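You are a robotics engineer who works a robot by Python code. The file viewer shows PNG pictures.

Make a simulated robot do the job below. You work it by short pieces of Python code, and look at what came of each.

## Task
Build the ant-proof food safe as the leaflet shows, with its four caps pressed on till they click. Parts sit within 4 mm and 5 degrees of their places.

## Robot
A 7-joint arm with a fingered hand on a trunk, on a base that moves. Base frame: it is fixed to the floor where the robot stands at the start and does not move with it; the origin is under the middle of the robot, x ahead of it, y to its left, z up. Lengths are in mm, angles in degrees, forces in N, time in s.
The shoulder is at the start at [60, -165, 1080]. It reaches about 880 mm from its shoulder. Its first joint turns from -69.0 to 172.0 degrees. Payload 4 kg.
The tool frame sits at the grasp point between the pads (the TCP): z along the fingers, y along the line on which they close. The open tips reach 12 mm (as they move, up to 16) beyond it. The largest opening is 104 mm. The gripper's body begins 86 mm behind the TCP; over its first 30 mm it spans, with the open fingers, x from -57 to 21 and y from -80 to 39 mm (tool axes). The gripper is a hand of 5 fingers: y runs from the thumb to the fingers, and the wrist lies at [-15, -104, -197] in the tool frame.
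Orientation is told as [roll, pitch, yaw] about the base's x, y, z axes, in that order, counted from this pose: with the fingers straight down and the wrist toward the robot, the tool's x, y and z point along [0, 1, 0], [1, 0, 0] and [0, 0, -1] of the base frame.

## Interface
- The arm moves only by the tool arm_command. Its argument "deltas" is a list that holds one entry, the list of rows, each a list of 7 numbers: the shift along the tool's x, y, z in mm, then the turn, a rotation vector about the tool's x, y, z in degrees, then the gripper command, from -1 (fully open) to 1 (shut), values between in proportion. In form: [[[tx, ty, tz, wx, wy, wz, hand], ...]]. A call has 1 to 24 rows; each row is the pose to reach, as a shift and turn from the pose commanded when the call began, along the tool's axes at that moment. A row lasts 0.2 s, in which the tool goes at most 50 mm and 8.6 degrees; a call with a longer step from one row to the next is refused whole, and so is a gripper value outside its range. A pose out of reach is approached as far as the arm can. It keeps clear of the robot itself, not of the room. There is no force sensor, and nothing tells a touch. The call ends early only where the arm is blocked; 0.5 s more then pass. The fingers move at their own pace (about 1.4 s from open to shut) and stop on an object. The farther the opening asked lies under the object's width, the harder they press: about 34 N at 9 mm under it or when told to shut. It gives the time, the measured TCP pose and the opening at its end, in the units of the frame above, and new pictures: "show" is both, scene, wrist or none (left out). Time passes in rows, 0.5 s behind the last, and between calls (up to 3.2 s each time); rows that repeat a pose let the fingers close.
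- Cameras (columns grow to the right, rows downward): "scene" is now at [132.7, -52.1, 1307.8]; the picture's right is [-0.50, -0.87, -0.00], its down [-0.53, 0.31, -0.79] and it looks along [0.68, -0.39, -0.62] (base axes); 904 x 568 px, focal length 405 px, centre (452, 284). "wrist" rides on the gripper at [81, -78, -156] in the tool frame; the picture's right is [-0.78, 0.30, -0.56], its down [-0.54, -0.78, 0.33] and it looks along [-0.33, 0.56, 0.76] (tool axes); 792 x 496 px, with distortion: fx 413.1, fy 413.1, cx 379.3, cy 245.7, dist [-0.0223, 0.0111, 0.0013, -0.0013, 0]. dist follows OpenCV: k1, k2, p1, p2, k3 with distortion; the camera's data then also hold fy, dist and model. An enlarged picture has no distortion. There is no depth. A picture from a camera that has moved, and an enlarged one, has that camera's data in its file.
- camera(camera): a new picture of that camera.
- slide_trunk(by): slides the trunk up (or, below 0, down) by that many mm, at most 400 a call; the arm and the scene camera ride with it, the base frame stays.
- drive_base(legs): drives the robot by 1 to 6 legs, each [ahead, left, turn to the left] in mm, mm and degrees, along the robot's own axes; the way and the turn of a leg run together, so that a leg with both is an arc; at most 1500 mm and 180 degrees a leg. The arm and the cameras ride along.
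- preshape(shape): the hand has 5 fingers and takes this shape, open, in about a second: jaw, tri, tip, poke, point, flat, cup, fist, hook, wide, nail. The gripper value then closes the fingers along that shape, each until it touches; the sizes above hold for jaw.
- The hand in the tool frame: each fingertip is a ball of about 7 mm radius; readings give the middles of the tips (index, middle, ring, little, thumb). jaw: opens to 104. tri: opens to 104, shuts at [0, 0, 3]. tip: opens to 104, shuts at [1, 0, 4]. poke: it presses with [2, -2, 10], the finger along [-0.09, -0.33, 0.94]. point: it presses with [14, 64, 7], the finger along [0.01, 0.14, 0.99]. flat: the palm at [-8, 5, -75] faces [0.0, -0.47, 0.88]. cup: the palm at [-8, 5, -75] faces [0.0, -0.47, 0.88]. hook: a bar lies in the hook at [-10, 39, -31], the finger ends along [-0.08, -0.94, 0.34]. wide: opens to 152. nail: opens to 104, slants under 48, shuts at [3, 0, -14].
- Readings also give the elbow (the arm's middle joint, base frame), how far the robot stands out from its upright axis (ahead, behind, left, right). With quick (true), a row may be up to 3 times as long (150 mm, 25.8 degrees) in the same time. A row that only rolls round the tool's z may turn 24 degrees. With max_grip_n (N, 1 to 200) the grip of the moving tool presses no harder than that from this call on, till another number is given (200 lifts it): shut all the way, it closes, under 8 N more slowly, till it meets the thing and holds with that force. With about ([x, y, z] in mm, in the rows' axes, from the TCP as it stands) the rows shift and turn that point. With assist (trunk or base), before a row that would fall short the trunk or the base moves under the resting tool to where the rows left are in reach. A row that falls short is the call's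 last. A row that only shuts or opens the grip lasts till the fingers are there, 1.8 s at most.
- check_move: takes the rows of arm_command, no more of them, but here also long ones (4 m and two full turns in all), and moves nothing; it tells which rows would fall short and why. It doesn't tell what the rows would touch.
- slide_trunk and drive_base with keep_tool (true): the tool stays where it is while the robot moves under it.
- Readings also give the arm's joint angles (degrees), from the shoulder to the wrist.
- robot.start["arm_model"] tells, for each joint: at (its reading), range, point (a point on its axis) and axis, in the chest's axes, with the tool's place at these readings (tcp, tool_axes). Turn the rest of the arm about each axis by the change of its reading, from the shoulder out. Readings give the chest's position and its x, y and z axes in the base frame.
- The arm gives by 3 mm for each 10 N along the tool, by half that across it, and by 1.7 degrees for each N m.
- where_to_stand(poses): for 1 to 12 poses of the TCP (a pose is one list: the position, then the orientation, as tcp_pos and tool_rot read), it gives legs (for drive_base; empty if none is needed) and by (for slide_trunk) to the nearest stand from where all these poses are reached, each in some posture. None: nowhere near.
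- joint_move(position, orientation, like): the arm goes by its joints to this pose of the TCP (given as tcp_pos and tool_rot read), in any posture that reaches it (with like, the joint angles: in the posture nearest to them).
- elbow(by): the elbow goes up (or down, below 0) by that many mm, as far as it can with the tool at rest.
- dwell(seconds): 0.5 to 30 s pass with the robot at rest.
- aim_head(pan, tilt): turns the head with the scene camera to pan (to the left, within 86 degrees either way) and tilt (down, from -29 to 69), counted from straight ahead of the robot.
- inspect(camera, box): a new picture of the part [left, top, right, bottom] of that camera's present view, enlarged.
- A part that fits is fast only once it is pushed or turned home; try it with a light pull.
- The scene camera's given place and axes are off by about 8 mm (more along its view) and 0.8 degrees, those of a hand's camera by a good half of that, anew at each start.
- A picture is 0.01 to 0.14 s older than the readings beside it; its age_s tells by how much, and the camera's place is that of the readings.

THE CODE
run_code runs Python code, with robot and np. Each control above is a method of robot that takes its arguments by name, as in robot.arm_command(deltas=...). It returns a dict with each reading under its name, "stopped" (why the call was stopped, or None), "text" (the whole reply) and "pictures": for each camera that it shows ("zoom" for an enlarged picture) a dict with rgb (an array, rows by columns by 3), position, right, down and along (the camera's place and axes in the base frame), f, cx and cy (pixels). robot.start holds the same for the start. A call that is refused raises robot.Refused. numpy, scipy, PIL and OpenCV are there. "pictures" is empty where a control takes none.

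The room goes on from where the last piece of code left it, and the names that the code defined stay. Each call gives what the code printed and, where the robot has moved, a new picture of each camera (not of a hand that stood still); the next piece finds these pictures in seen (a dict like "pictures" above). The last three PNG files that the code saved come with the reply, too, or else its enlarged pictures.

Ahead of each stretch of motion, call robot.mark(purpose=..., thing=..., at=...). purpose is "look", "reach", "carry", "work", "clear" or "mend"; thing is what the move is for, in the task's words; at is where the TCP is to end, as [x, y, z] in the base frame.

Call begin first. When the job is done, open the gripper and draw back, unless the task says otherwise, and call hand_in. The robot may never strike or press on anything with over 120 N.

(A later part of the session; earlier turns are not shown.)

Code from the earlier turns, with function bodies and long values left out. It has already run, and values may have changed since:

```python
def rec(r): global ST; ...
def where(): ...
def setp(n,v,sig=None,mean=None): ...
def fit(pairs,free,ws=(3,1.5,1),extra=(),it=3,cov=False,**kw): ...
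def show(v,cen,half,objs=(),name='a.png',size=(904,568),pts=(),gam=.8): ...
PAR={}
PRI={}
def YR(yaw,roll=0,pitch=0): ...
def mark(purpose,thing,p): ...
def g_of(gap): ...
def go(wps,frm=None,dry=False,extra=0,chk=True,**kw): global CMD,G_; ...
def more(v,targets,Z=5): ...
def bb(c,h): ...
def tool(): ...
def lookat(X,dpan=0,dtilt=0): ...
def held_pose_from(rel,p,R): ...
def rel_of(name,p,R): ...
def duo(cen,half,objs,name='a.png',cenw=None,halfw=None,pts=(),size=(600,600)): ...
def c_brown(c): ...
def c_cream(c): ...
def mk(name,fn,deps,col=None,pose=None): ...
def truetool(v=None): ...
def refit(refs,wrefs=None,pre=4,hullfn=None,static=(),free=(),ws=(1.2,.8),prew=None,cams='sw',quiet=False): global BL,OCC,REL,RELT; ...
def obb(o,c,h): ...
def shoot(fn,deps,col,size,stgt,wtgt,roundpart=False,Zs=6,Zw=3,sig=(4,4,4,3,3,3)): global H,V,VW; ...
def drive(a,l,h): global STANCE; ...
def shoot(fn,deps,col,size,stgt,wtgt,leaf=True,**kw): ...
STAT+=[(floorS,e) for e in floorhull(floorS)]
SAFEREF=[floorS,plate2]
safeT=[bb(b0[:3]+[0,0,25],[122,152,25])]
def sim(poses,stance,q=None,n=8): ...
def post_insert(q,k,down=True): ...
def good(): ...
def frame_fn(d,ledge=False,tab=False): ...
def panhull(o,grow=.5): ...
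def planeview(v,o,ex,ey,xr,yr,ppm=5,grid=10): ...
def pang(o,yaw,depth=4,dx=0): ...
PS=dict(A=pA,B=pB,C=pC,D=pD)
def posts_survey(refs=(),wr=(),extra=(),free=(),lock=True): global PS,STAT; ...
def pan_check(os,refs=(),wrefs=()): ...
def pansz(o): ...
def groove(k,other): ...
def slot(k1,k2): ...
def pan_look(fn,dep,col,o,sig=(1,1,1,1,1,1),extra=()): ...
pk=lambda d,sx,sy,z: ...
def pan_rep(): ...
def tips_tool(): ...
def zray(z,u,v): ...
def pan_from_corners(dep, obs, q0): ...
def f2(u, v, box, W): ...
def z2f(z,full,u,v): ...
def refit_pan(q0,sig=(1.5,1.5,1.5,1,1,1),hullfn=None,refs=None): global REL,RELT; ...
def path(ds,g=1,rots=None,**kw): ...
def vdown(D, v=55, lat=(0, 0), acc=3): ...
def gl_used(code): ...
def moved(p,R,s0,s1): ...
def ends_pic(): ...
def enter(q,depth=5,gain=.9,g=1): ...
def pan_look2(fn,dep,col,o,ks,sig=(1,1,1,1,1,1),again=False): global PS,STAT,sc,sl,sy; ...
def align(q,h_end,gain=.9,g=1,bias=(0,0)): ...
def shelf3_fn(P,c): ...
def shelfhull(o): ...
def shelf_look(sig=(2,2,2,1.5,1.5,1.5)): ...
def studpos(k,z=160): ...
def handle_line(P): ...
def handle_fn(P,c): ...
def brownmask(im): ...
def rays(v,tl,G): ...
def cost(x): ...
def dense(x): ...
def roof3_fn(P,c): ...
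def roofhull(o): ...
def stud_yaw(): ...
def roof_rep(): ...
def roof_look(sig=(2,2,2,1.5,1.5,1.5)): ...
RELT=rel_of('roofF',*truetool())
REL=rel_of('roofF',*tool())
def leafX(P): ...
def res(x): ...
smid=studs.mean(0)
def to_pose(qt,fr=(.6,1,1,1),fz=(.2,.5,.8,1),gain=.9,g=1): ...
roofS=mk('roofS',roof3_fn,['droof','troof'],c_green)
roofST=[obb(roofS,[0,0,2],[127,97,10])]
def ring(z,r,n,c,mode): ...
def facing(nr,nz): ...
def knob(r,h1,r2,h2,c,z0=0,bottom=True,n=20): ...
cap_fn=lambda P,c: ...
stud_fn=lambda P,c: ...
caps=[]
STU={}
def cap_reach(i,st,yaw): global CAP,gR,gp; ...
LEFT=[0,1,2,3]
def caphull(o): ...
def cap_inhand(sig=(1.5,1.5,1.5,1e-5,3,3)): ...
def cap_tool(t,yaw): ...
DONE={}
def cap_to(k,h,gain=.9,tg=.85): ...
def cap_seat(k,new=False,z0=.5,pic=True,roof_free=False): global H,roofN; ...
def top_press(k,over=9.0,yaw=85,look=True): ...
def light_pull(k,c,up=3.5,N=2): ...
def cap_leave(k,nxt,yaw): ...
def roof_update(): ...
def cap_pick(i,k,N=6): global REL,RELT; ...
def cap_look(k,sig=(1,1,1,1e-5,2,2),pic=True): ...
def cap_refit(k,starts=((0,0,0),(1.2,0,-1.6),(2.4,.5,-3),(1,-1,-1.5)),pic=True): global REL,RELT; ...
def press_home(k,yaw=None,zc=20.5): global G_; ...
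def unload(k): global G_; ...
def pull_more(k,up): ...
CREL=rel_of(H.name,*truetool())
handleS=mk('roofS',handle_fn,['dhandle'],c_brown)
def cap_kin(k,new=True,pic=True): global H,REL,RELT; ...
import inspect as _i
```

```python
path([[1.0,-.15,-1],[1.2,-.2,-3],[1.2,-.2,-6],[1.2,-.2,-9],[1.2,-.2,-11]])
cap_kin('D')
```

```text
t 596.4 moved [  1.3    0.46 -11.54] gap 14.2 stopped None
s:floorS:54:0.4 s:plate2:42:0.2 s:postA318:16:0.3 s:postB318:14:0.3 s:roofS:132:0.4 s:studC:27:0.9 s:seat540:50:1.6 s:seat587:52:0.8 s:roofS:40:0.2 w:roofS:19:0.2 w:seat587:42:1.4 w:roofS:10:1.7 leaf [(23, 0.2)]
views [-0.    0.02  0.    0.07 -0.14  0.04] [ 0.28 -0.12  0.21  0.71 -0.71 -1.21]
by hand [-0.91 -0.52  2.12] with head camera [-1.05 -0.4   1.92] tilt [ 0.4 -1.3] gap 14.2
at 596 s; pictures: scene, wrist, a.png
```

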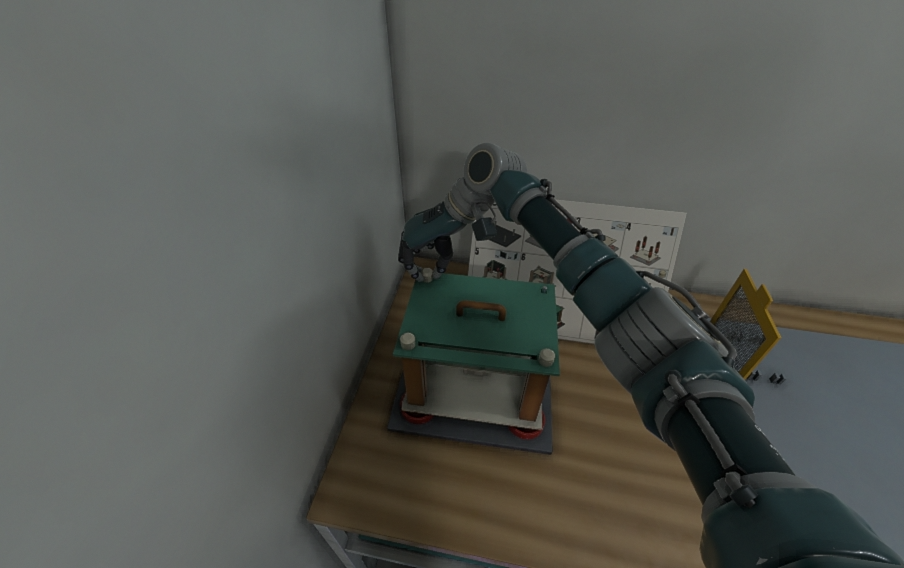

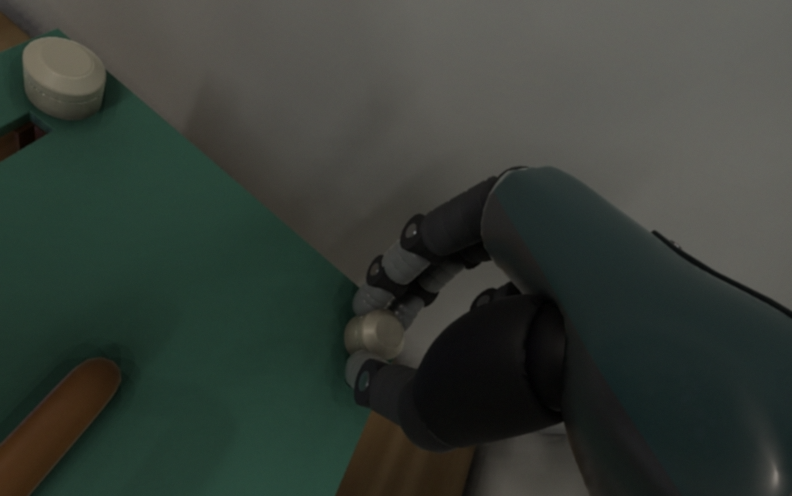

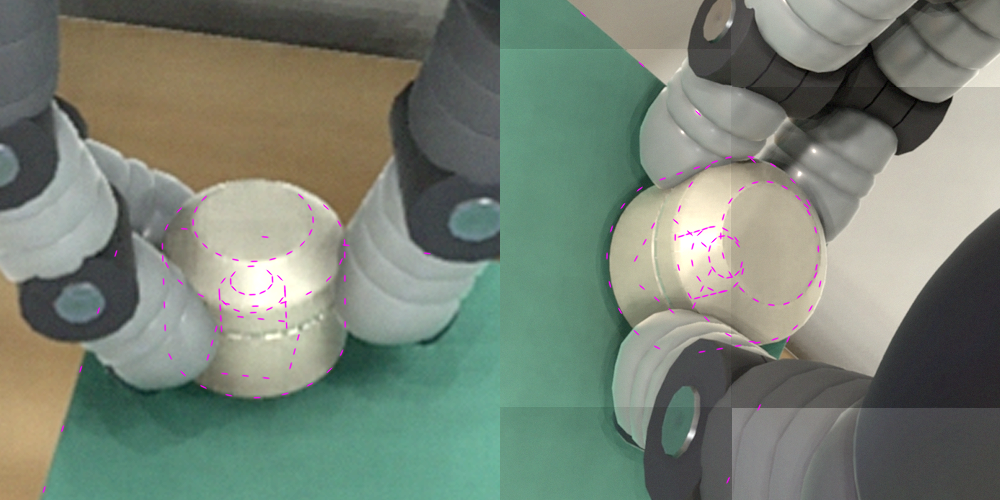

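```python
press_home('D')
```

```text
t 601.4 moved [ 0.59  1.   14.91] gap 0.0 stopped None
s:floorS:54:0.3 s:plate2:43:0.2 s:postA318:17:0.5 s:postB318:14:0.5 s:roofS:136:0.6 w:roofS:23:0.2 leaf [(24, 0.3)]
views [ 0.04 -0.05  0.01  1.16  0.52 -0.02] [-0.08 -0.05  0.21 -0.33 -0.59 -1.19]
tool - stud [-0.6  -1.81 28.72] about 27 N [[9.5, 5.1, 3.8], [-10.3, -1.9, 2.3], [-25.0, -5.9, -64.9], [-36.6, -4.7, -70.6], [1.0, -0.6, 1.2]]
at 601 s; pictures: scene, wrist, a.png
```

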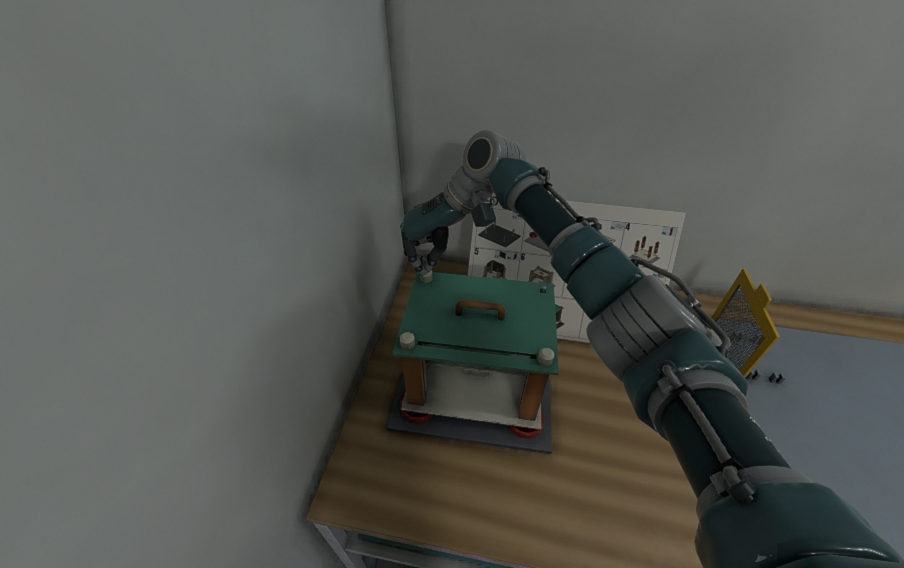

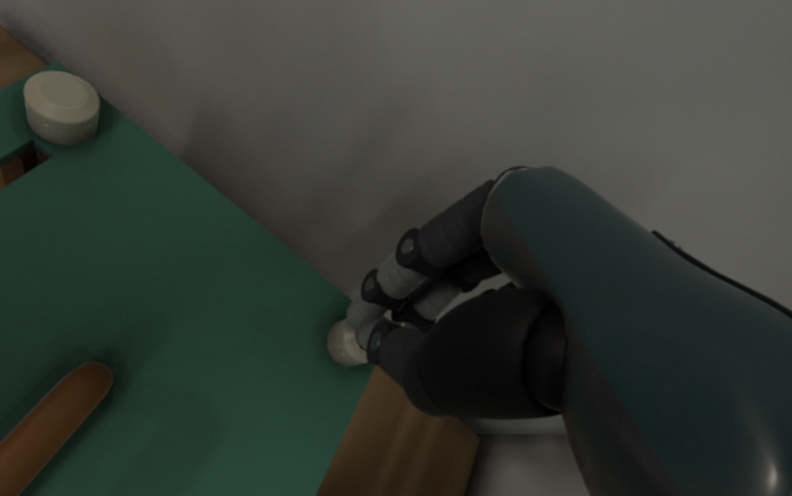

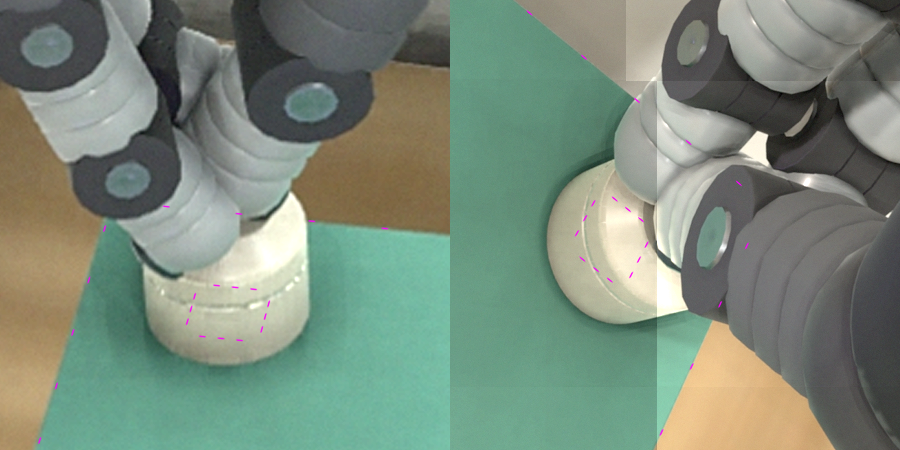

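```python
o=unload('D')
```

```text
t 603.3 moved [-0.24 -1.07  3.54] gap 33.2 stopped None
s:floorS:54:0.3 s:plate2:42:0.1 s:postA318:17:0.2 s:postB318:14:0.4 s:roofN619:136:0.3 s:seat618:41:0.6 w:roofN619:25:0.2 w:seat618:55:0.5 leaf [(28, 0.2)]
views [ 0.    0.03 -0.01 -0.02  0.05  0.06] [ 0.    0.02  0.11  1.01 -0.45  0.6 ]
cap [0.2  0.11 0.08] tilt [-0.8  0.4] roof there -0.37 => cap over roof 0.45
tool [ 0.64 -0.97 31.82] [ 820.46  377.21 1066.98  -87.62   -0.2    -0.02]
at 603 s; pictures: scene, wrist, a.png
```

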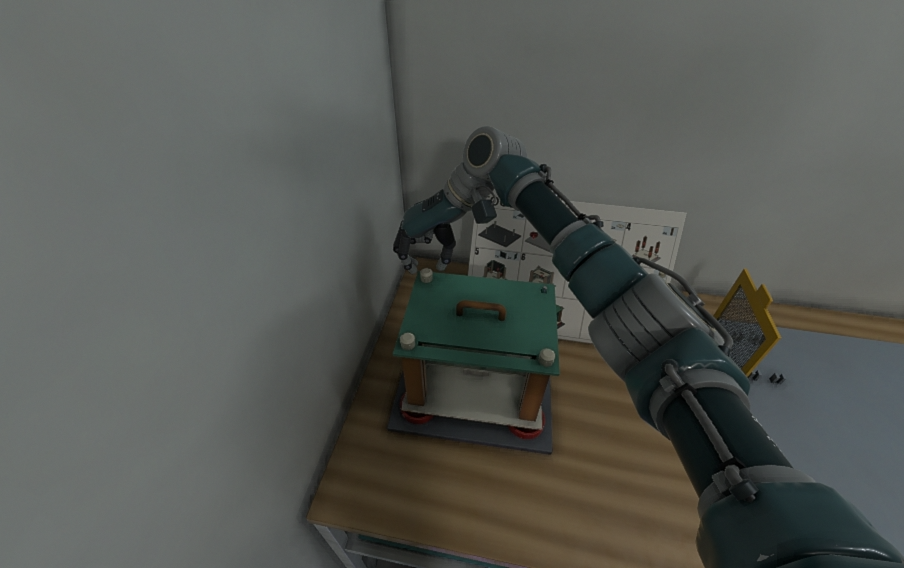

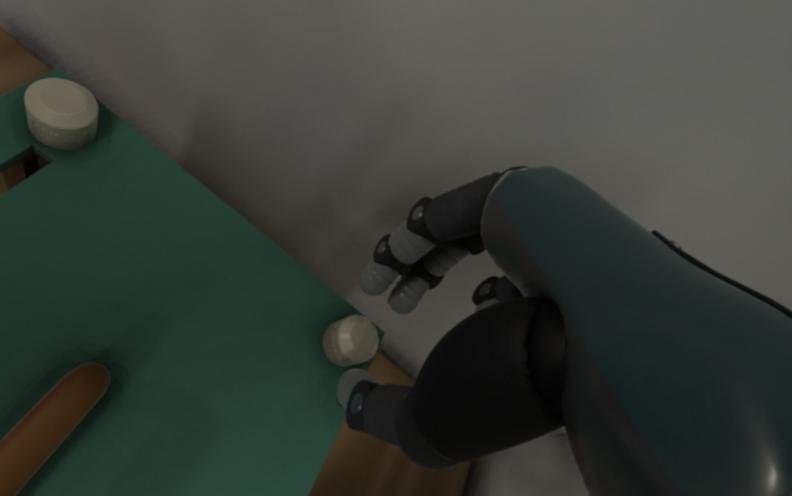

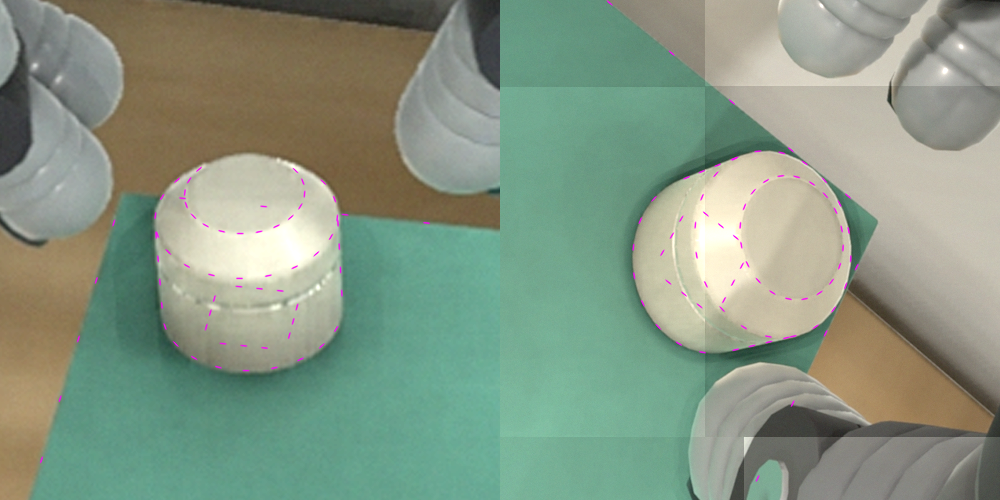

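```python
o=light_pull('D',PAR[o.name][:3])
```

```text
t 604.5 moved [ -0.29   0.99 -16.37] gap 33.6 stopped None
gap 16.5 tips [[8.3, 12.9, 3.9], [-9.1, 14.2, 4.3], [-25.9, -7.3, -55.8], [-35.5, -8.3, -62.7], [0.1, -17.7, 3.3]] tcp [ 891.6   484.11 1082.46] None
s:floorS:54:0.3 s:plate2:42:0.1 s:postA318:16:0.3 s:postB318:14:0.8 s:roofN623:132:0.4 s:seat622:24:0.8 w:roofN623:19:0.3 w:seat622:41:0.7 leaf [(22, 0.2)]
views [ 0.01  0.04 -0.01 -0.27  0.1   0.06] [ 0.06 -0.05  0.04  1.   -0.86  0.04]
cap [ 0.16 -0.77  0.12] tilt [-0.6  1. ] roof there -0.43 => cap over roof 0.55
t 606.5 moved [ 0.    1.15 -0.15] gap 16.4 stopped None
s:floorS:54:0.3 s:plate2:42:0.1 s:postA318:16:0.2 s:postB318:14:0.3 s:roofN627:132:0.4 s:seat626:27:0.7 w:roofN627:18:0.1 w:seat626:41:0.6 leaf [(22, 0.2)]
views [ 0.    0.03 -0.01 -0.04  0.03  0.18] [ 0.06  0.02  0.14  1.01 -0.39 -1.  ]
cap [-0.06 -0.7   0.78] tilt [-0.7  0.1] roof there 0.12 => cap over roof 0.65
tool [-0.47  0.19 16.14] -> [-0.28  0.48 16.74] [[8.5, 14.5, 3.8], [-9.1, 14.2, 4.3], [-25.3, -7.6, -58.7], [-34.9, -7.3, -64.5], [0.1, -17.7, 3.3]]
at 607 s; pictures: scene, wrist, a.png
```

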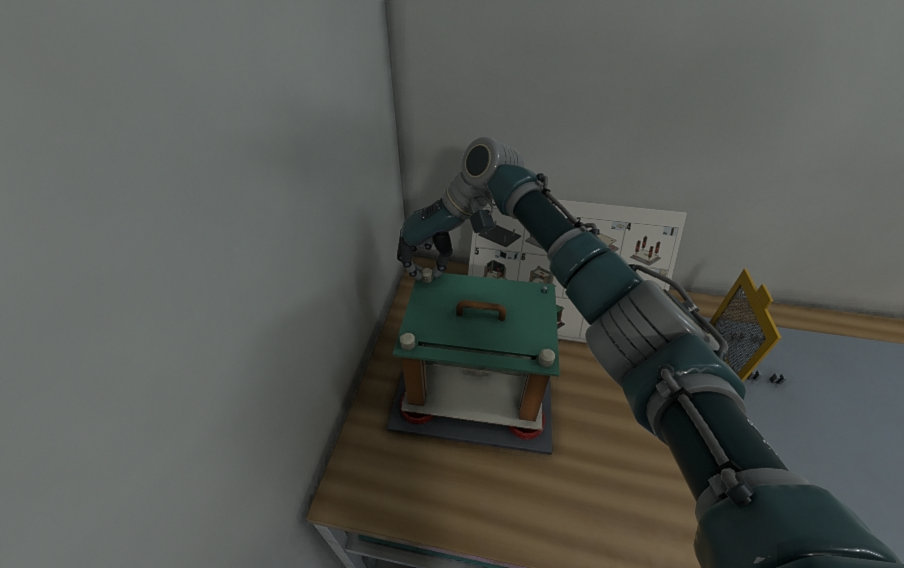

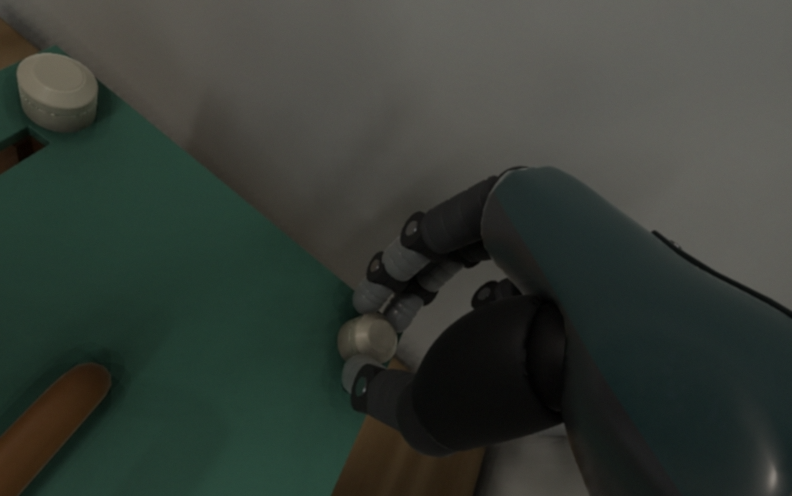

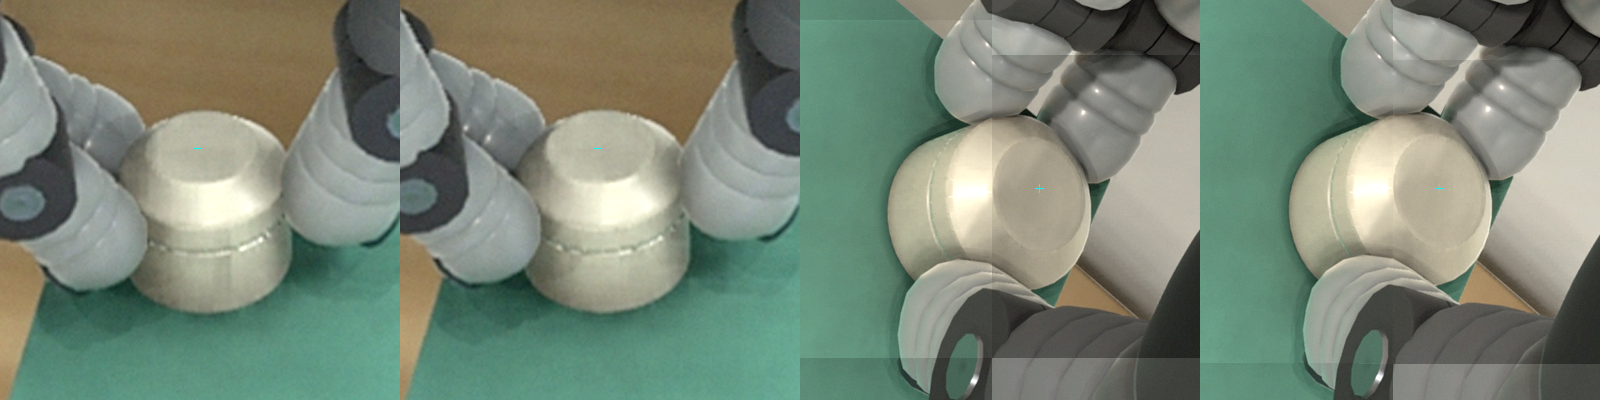

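```python
o=pull_more('D',2.5);print(PAR[roofN.name])
```

```text
t 607.2 moved [-0.86 -1.26  5.8 ] gap 16.4 stopped None
s:floorS:54:0.3 s:plate2:42:0.1 s:postA318:16:0.2 s:postB318:14:0.3 s:roofN631:132:0.4 s:seat630:26:0.6 w:roofN631:20:0.2 w:seat630:42:0.7 leaf [(23, 0.2)]
views [-0.    0.03 -0.01 -0.03 -0.06  0.27] [ 0.07  0.01  0.12  0.58 -0.03  0.07]
cap [-0.3  -1.    0.11] tilt [-0.5  0.8] roof there -0.37 => cap over roof 0.48
tool [-0.28  0.48 16.74] -> [-0.97 -0.55 21.34] [[8.9, 13.4, 3.0], [-9.1, 14.2, 4.3], [-25.3, -7.6, -58.7], [-34.9, -7.3, -64.5], [0.7, -16.3, 3.2]]
[ 820.64  377.17 1066.9   -87.72   -0.15   -0.01]
at 607 s; pictures: scene, wrist, a.png
```

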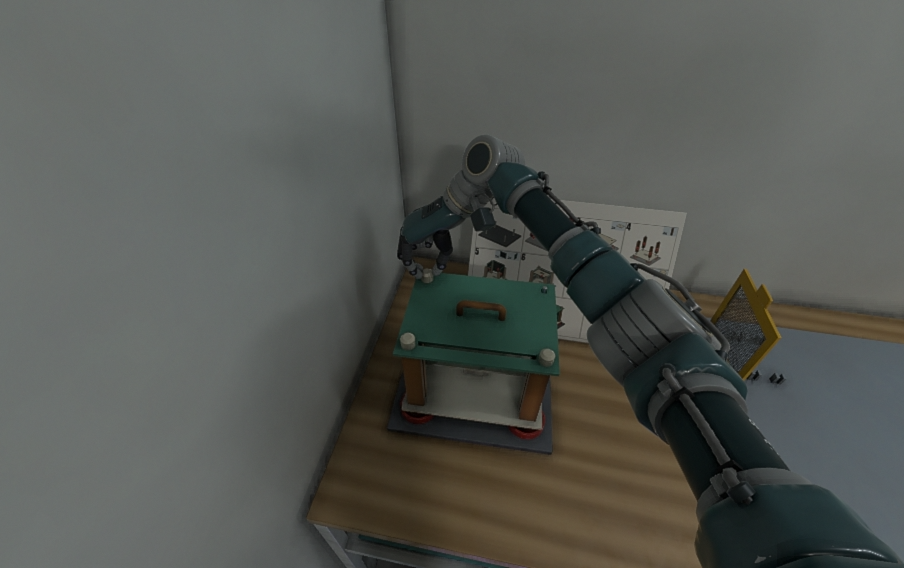

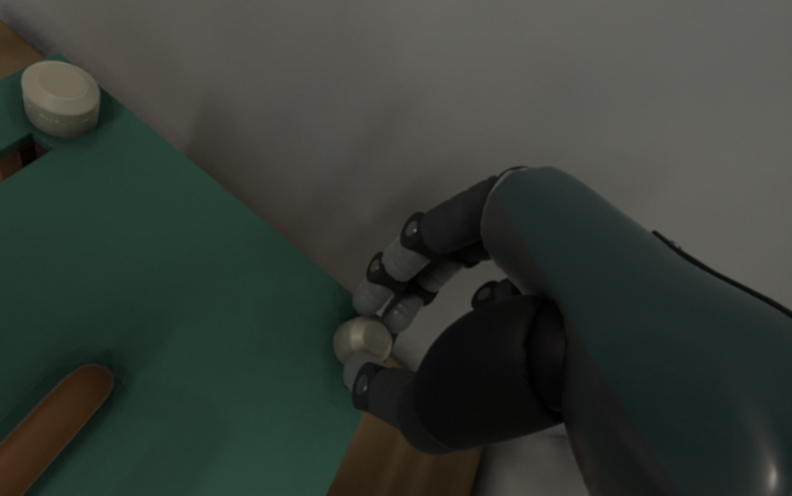

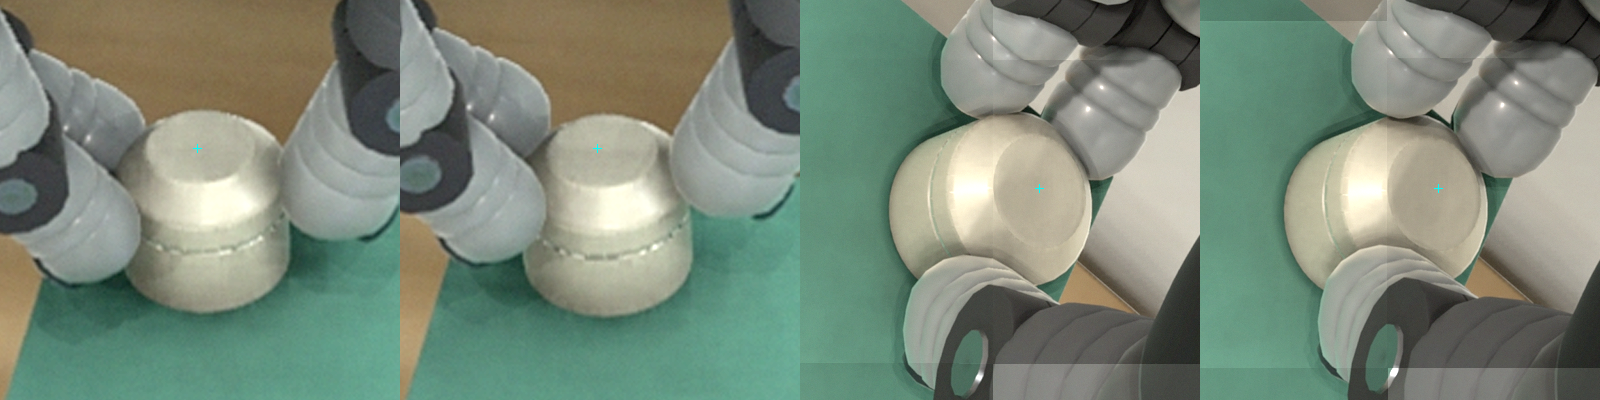

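```python
go_=g_of(35);nxt=[770,150,1145]
p,R=tool();mark('clear','cap',nxt)
path([[0,0,0],[0,0,2],[0,0,6]],g=go_,max_grip_n=2)
go([dict(p=p+[0,0,48],R=R,v=80,g=go_),dict(p=nxt,R=YR(25),v=170,g=go_)],max_grip_n=8)
o=cap_seat('D',new=True,z0=.5,pic=False);DONE['D']=o;print(PAR[roofN.name])
STAT.extend([(o,e) for e in caphull(o)])
print(LEFT,[PAR[c.name][:3] for c in caps])
```

```text
t 609.1 moved [-0.28 -0.44  5.21] gap 35.7 stopped None
t 613.2 tcp [ 771.76  152.2  1144.75] err [ 1.76  2.2  -0.25] rot err [-0.32  0.32  0.08] gap 35.7 q [37, 80, -33, 125, 68, -66, 31] elb z 1303.9
s:floorS:54:0.2 s:plate2:43:0.2 s:postA318:18:0.3 s:postB318:14:1.1 s:roofN635:133:0.3 s:seat634:48:0.4 w:roofN635:68:0.6 leaf [(64, 0.1), (41, 0.2)]
views [ 0.01 -0.   -0.    0.49  0.15 -0.2 ] [ 0.03  0.01  0.06  0.6   1.1  -1.79]
cap [ 0.03 -0.47  0.41] tilt [ 0.1 -0.6] roof there -0.19 => cap over roof 0.6
[ 820.82  377.58 1066.99  -87.74   -0.18    0.06]
[3] [array([ 607.79, -222.62,  858.46]), array([ 757.59, -481.91,  858.55]), array([1067.4 , -416.8 ,  858.35]), array([1012.09, -618.6 ,  858.32])]
at 613 s; pictures: scene, wrist, 4085_zoom.png, 4086_zoom.png, 4087_zoom.png
```

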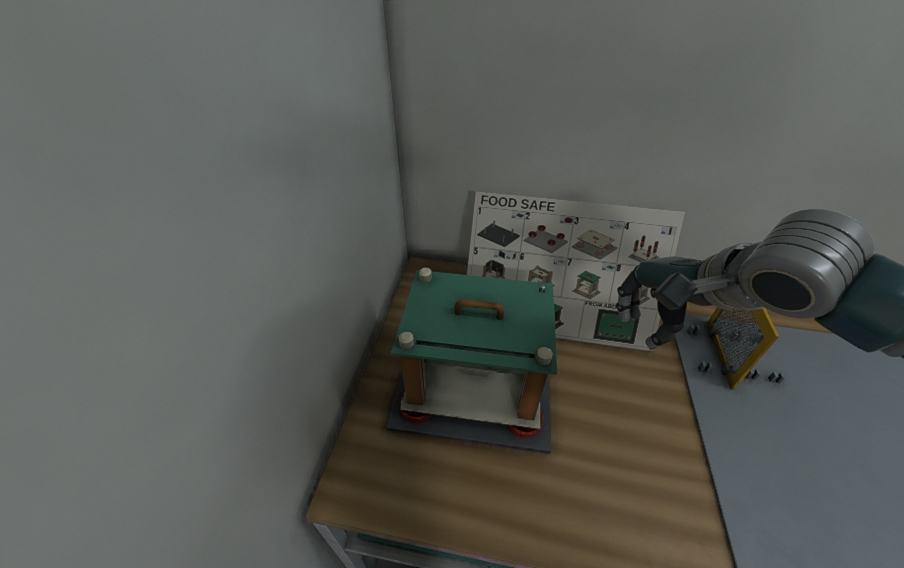

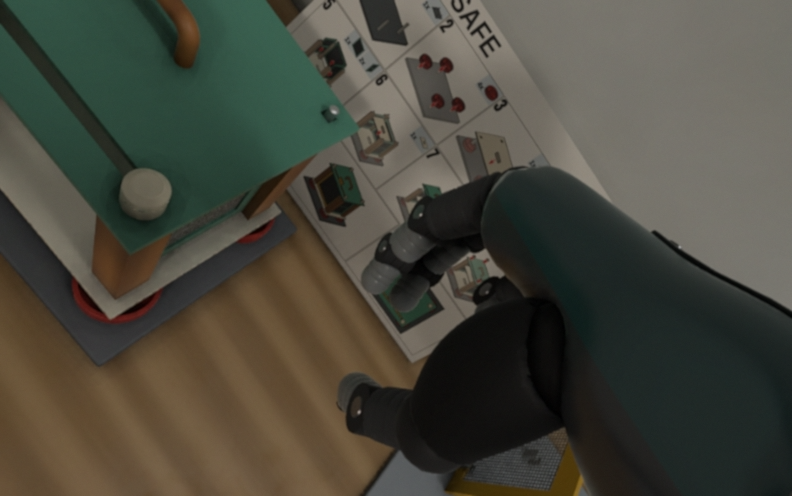

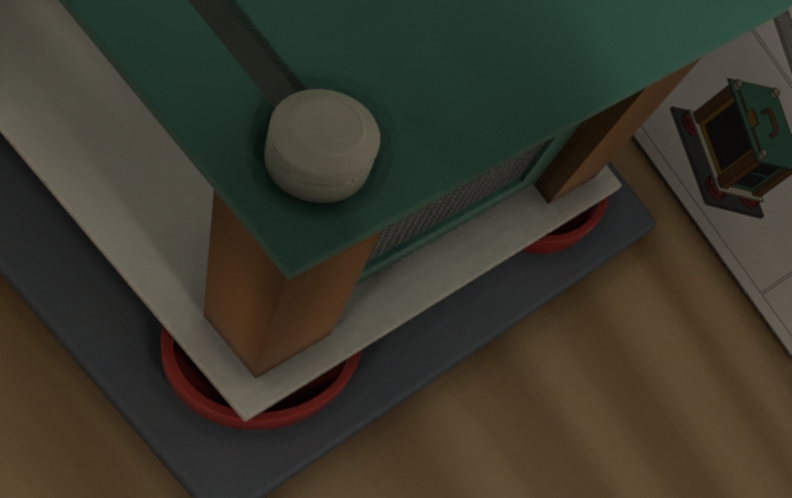

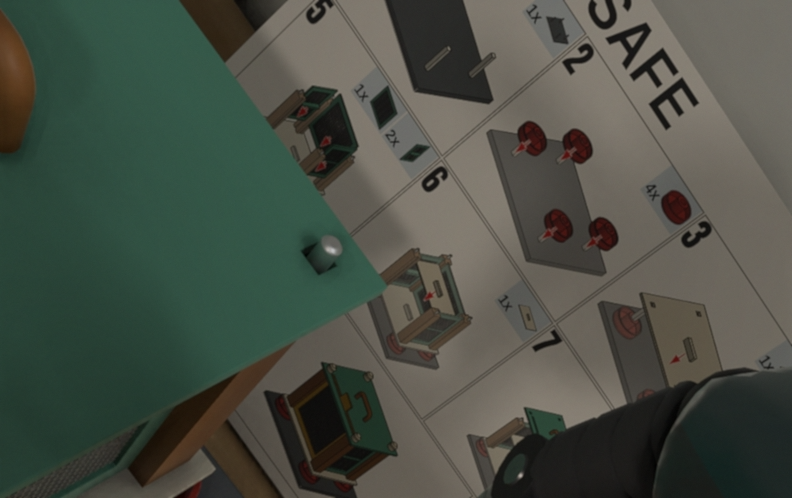

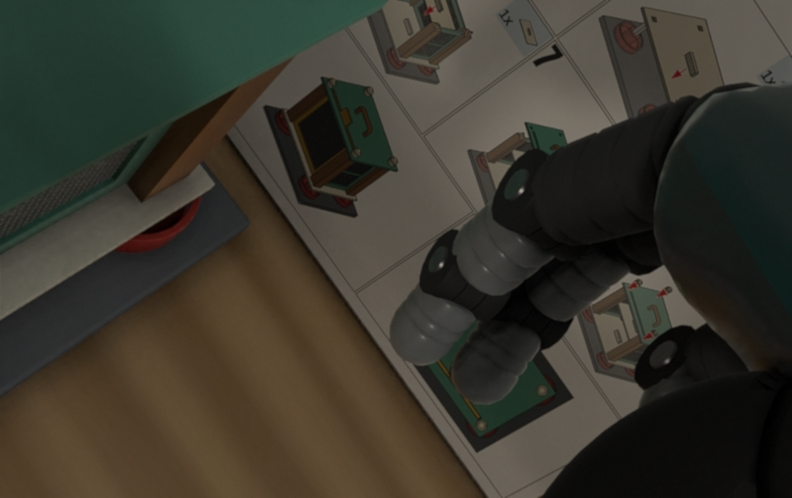

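```python
Vk,VWk=V,VW
old=PAR['studC'].copy()
setp('roofS',PAR[roofN.name],[.6,.6,.15,.25,.1,.1])
PRI['studC']=(old.copy(),np.array([.6,.6,1e-3,1e-5,1e-5,1e-5]))
fit([(V,STU['C']),(VW,STU['C'])],['studC'],ws=(1.5,1,.7))
print(PAR['studC']-old,PAR['studC'])
duo(PAR['studC'][:3]+[0,0,5],20,[STU['C'],roofS],cenw=PAR['studC'][:3]+[0,0,5],halfw=20,size=(450,450))
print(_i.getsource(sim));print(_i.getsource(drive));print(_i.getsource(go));print(ST['joints'] if 'joints' in ST else ST.keys())
```

```text
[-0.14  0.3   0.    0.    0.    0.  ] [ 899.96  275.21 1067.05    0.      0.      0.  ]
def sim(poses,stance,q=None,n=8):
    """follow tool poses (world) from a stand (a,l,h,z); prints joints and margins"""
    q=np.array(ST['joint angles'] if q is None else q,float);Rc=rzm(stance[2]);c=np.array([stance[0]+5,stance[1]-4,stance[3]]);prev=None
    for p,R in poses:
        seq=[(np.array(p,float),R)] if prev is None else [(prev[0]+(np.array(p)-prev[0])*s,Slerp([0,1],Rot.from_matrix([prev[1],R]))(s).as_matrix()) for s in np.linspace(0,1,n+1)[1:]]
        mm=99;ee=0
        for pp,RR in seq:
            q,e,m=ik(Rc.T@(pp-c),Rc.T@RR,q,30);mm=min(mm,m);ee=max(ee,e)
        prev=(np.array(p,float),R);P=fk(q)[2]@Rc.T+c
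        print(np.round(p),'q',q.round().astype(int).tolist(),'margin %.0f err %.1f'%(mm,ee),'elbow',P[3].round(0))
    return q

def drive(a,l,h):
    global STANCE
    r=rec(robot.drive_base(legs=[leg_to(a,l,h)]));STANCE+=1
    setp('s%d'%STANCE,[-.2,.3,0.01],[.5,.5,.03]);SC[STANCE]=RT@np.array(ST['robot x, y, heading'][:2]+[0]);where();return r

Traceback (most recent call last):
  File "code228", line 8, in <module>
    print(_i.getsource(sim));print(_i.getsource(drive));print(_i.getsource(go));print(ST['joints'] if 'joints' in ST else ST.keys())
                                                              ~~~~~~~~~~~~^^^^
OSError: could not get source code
at 613 s; pictures: a.png
```

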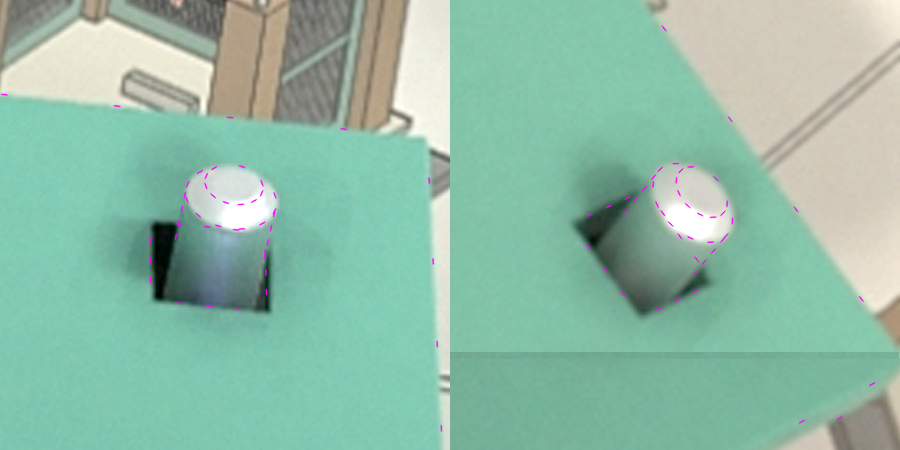

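```python
where();print(ST['joint angles'],ST.get('chest'))
p,R=tool();st0=(246.6,313.1,13.6)
for st,yaw in (((260,-400,20),-10),((260,-420,22),5)):
    p1,R1=moved(p,R,st0,st)
    c=PAR[caps[3].name][:3]
    print(st,yaw)
    q=sim([(p1,R1),(c+[0,0,88],YR(yaw)),(c+[0,0,13],YR(yaw)),(c+[0,0,50],YR(yaw)),([800,-580,945],YR(yaw+10))],st+(1347,))
```

```text
robot T [246.8 313.5] 13.6 chest [ 251.15  307.66 1346.1 ] tcp T [ 771.15  151.24 1146.5 ] rot [0.  0.4 1.6] yawT 25.1 gap 35.7 q [ 37.  80. -33. 125.  68. -66.  31.] elbow [ 479. -146. 1304.] t 613.2 None
[36.7, 80.4, -32.6, 124.7, 67.8, -66.0, 31.1] None
(260, -400, 20) -10
[ 800. -501. 1145.] q [37, 81, -34, 124, 68, -65, 31] margin 20 err 0.0 elbow [ 540. -831. 1305.]
[1012. -619.  946.] q [42, 53, -45, 66, 39, -53, 44] margin 25 err 0.0 elbow [ 611. -729. 1195.]
[1012. -619.  871.] q [39, 46, -46, 55, 36, -43, 43] margin 53 err 0.0 elbow [ 613. -700. 1167.]
[1012. -619.  908.] q [40, 49, -45, 61, 37, -49, 44] margin 54 err 0.0 elbow [ 611. -715. 1180.]
[ 800 -580  945] q [12, 77, -43, 116, 25, -54, 76] margin 28 err 0.0 elbow [ 519. -833. 1264.]
(260, -420, 22) 5
[ 803. -502. 1145.] q [37, 81, -34, 124, 68, -65, 31] margin 20 err 0.0 elbow [ 555. -840. 1305.]
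[1012. -619.  946.] q [39, 56, -44, 66, 51, -47, 26] margin 25 err 0.0 elbow [ 613. -752. 1201.]
[1012. -619.  871.] q [37, 49, -44, 55, 50, -38, 21] margin 53 err 0.0 elbow [ 616. -722. 1170.]
[1012. -619.  908.] q [37, 52, -42, 61, 49, -43, 23] margin 53 err 0.0 elbow [ 613. -737. 1182.]
[ 800 -580  945] q [7, 80, -39, 115, 30, -42, 63] margin 29 err 0.0 elbow [ 527. -851. 1281.]
at 613 s; pictures: none, as the robot has not moved
```

```python
cap_reach(3,(260,-400,20),-5)
```

```text
robot T [ 262.4 -413.1] 19.3 chest [ 268.6  -416.11 1346.  ] tcp T [ 802.24 -521.13 1146.5 ] rot [-0.1  0.4  7.2] yawT 30.7 gap 35.7 q [ 37.  80. -33. 125.  68. -66.  31.] elbow [ 537. -846. 1302.] t 618.6 None
s:cap3:37:0.6 s:door:98:0.2 leaf [(90, 0.2)]
views [-0.01 -0.03 -0.02 -0.21 -0.17  0.49] [0. 0. 0. 0. 0. 0.]
cap moved [-0.09  0.12 -0.02]
t 623.2 tcp [1010.7  -617.75  892.26] err [-0.3   0.64 -1.35] rot err [ 0.29  0.   -0.01] gap 35.8 q [37, 47, -40, 62, 36, -48, 37] elb z 1162.0
s:cap3:17:0.6 s:door:99:0.2 w:cap3:44:0.7 leaf [(89, 0.2)]
views [-0.01 -0.01  0.   -0.14 -0.08  0.44] [ 0.06  0.11  0.02  0.36  0.82 -1.34]
grip point in hand [-0.24  1.34 21.82] [ 0.08 -0.23 -0.03] [[9.0, 25.2, 3.3], [-9.1, 24.9, 4.2], [-24.8, -7.3, -54.7], [-36.9, -7.4, -61.9], [0.0, -24.9, 2.8]]
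at 623 s; pictures: scene, wrist, a.png
```

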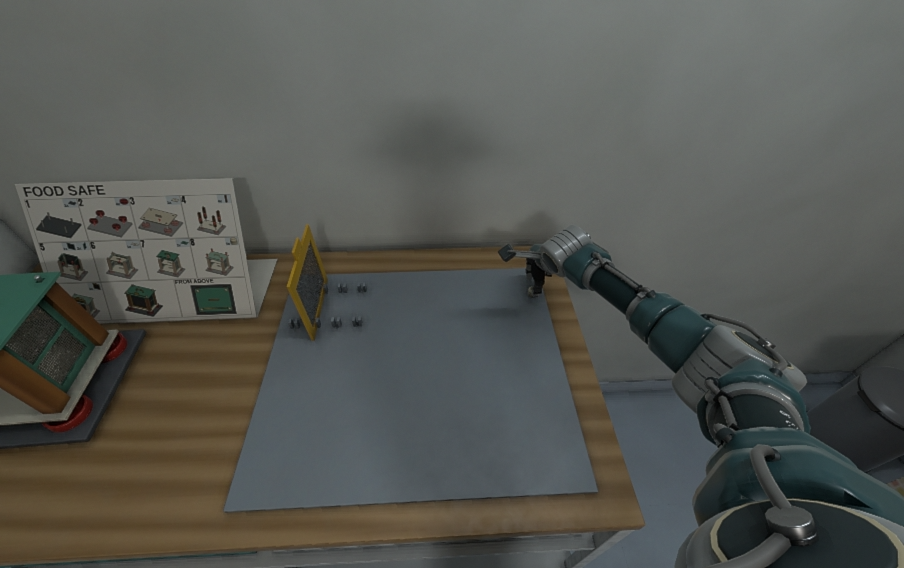

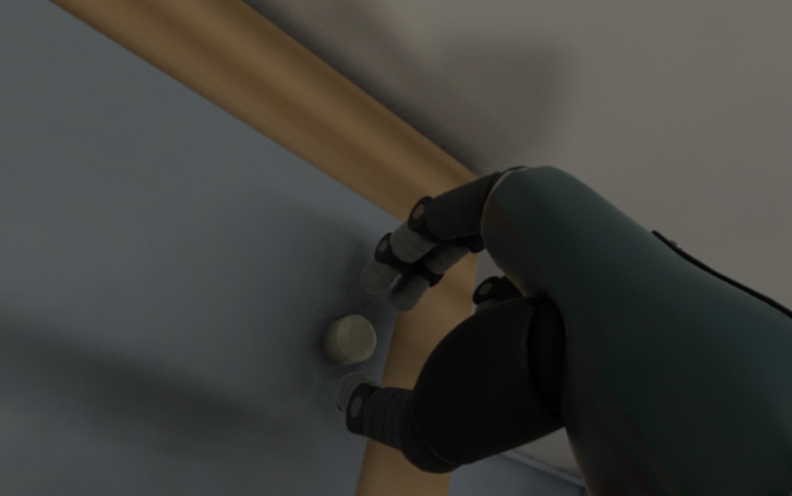

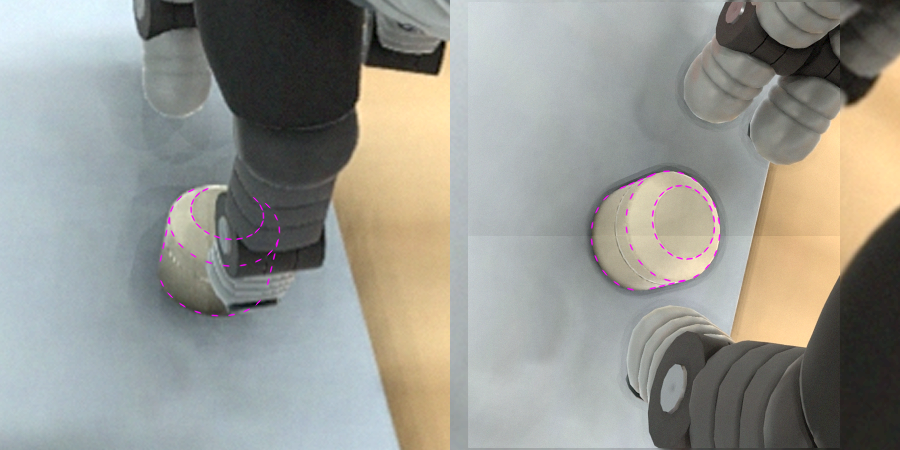

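```python
q=cap_pick(3,'C')
CREL=rel_of(H.name,*truetool());print(CREL)
```

```text
t 624.9 moved [  2.7   -0.57 -20.38] gap 35.8 stopped None
gap 14.6 tips [[9.3, 11.5, 4.8], [-7.9, 12.3, 4.4], [-24.8, -7.3, -54.7], [-36.9, -7.4, -61.9], [-0.4, -18.3, 3.2]] tcp [1013.38 -618.34  871.97] None
t 627.7 moved [ 0.19  2.15 37.23] gap 13.0 stopped None
[[9.3, 9.8, 4.2], [-9.1, 12.6, 3.9], [-25.7, -4.8, -63.3], [-37.3, -6.7, -69.8], [-0.2, -18.1, 2.5]] 13.0
views [-0.01 -0.01 -0.   -0.29 -0.16  0.47] [0. 0. 0. 0. 0. 0.]
search [-1.92 -0.68 -1.11  0.    2.58  1.52] 0.37
s:door:98:0.2 s:h101:11:0.3 w:h101:30:0.7 leaf [(89, 0.2)]
views [-0.01 -0.01 -0.   -0.29 -0.15  0.49] [-0.    0.04 -0.02  0.44 -0.08  0.09]
part [1012.35 -616.42  894.88   -0.06    3.6     2.08] sd [1.15 0.43 1.23 0.   0.39 0.61] in hand [ 0.05 -1.47 14.6 ] moved [ 0.11 -2.45  1.3 ] [2.27 3.5  0.01]
(array([[ 0.09,  0.99, -0.06],
       [ 1.  , -0.09,  0.04],
       [ 0.04, -0.06, -1.  ]]), array([ 0.05, -1.47, 14.6 ]))
at 628 s; pictures: scene, wrist, a.png
```

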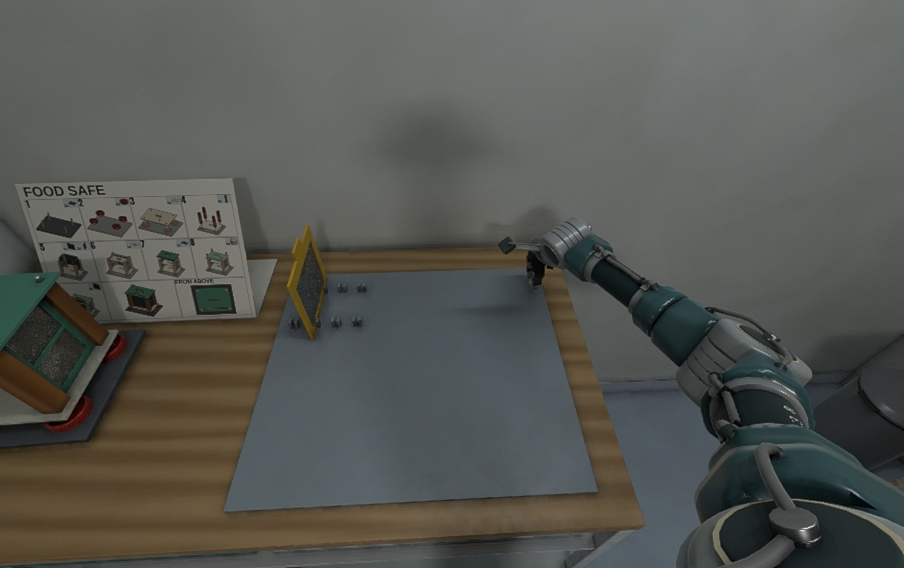

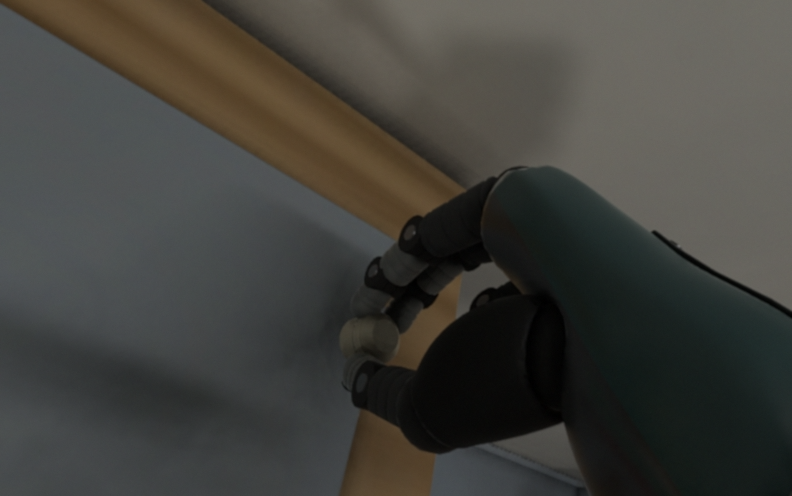

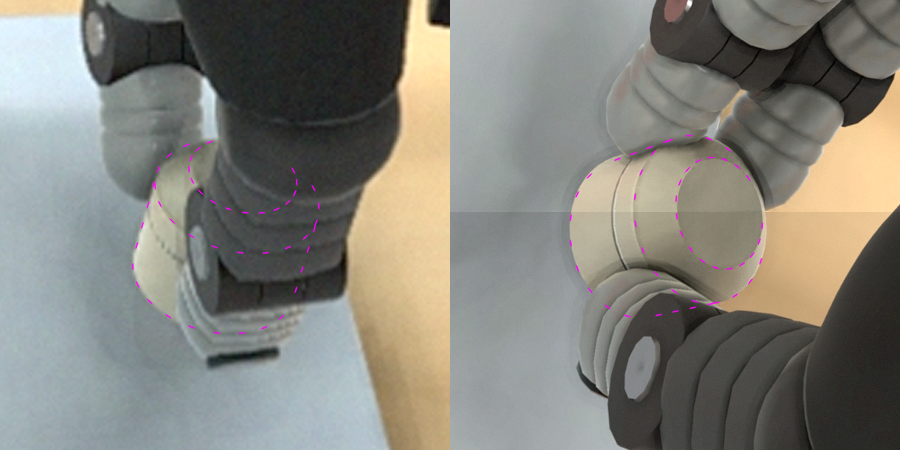

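```python
s_=PAR['studC'][:3]
st0=(262.4,-413.1,19.3)
for st,yaw in (((250,205,15),85),((250,240,15),90),((250,205,18),90)):
    P1=np.array([810,-540,1142.]);R1=YR(35)
    p1,R1m=moved(P1,R1,st0,st);a=cap_tool(s_+[0,0,52],yaw);b=cap_tool(s_+[0,0,2],yaw)
    q=sim([tool(),(P1,R1)],st0+(1346,))
    q=sim([(p1,R1m),(a['p'],a['R']),(b['p'],b['R'])],st+(1346,),q);print()
```

```text
[1014. -616.  909.] q [39, 47, -41, 61, 38, -49, 36] margin 59 err 0.0 elbow [ 611. -723. 1170.]
[ 810. -540. 1142.] q [36, 85, -35, 121, 74, -58, 21] margin 23 err 0.0 elbow [ 525. -855. 1323.]
[ 787.   37. 1142.] q [36, 85, -35, 121, 75, -58, 21] margin 23 err 0.0 elbow [ 478. -256. 1323.]
[ 899.  276. 1133.] q [68, 35, -55, 75, 89, -72, -41] margin 27 err 0.0 elbow [ 663.  -47. 1251.]
[ 899.  276. 1083.] q [64, 35, -57, 73, 89, -68, -44] margin 43 err 0.0 elbow [ 656.  -48. 1233.]

[1014. -616.  909.] q [39, 47, -41, 61, 38, -49, 36] margin 59 err 0.0 elbow [ 611. -723. 1170.]
[ 810. -540. 1142.] q [36, 85, -35, 121, 74, -58, 21] margin 23 err 0.0 elbow [ 525. -855. 1323.]
[ 787.   72. 1142.] q [36, 85, -35, 121, 75, -58, 21] margin 23 err 0.0 elbow [ 478. -221. 1323.]
[ 899.  276. 1133.] q [68, 38, -54, 73, 94, -76, -49] margin 27 err 0.0 elbow [ 657.  -29. 1253.]
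[ 899.  276. 1083.] q [64, 38, -56, 72, 94, -71, -53] margin 40 err 0.0 elbow [ 650.  -30. 1235.]

[1014. -616.  909.] q [39, 47, -41, 61, 38, -49, 36] margin 59 err 0.0 elbow [ 611. -723. 1170.]
[ 810. -540. 1142.] q [36, 85, -35, 121, 74, -58, 21] margin 23 err 0.0 elbow [ 525. -855. 1323.]
[ 795.   66. 1142.] q [36, 85, -35, 121, 75, -58, 21] margin 23 err 0.0 elbow [ 502. -243. 1323.]
[ 899.  276. 1133.] q [67, 39, -54, 74, 92, -75, -46] margin 27 err 0.0 elbow [ 670.  -43. 1252.]
[ 899.  276. 1083.] q [64, 38, -56, 73, 92, -70, -50] margin 41 err 0.0 elbow [ 663.  -45. 1234.]
at 628 s; pictures: none, as the robot has not moved
```

```python
mark('carry','cap',s_+[0,0,15])
go([dict(p=[815,-540,1142.],R=YR(35),v=170,g=1)])
drive(250,215,17);lookat([830,300,1030])
Hs=H;H=None
shoot(None,None,None,None,safeT+roofST+[bb(s_+[0,0,8],[20,20,16])],[],Zs=6)
others=[STU['C']]+list(DONE.values())+[handleS]
for x in DONE.values(): PRI[x.name]=(PAR[x.name].copy(),np.array([.3,.3,.3,1e-5,.5,.5]))
refit(SAFEREF+[PS['A'],PS['B'],roofS]+others,[],static=STAT,pre=3)
H=Hs
print(ST['fingertips'],ST['finger_gap'])
show(V,s_+[0,0,5],25,[STU['C'],roofS],name='a.png',size=(500,500))
```

```text
t 630.7 tcp [ 812.25 -538.79 1142.52] err [-2.75  1.21  0.52] rot err [ 0.02 -0.17  0.02] gap 14.7 q [33, 84, -30, 121, 74, -60, 21] elb z 1316.1
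robot T [249.8 224.1] 16.4 chest [ 257.59  223.88 1347.  ] tcp T [ 794.52   73.18 1143.9 ] rot [-0.3  0.   8.7] yawT 32.2 gap 14.7 q [ 33.  84. -30. 121.  74. -60.  21.] elbow [ 493. -224. 1316.] t 634.7 None
s:floorS:59:0.1 s:plate2:51:0.2 s:postA318:29:0.3 s:postB318:18:0.9 s:roofS:135:0.6 s:studC:25:0.4 s:seat540:50:2.1 s:seat587:48:1.2 s:seat634:42:0.6 s:roofS:35:0.3 leaf [(76, 0.2), (49, 0.2)]
views [0.02 0.01 0.02 0.49 0.11 0.08] [ 0.07 -0.06 -0.03 -0.56  1.26 -1.55]
[[9.3, 9.8, 4.2], [-9.1, 12.6, 3.9], [-24.6, -4.4, -64.5], [-37.3, -6.7, -69.8], [0.3, -16.0, 3.1]] 14.6
at 636 s; pictures: scene, wrist, a.png
```

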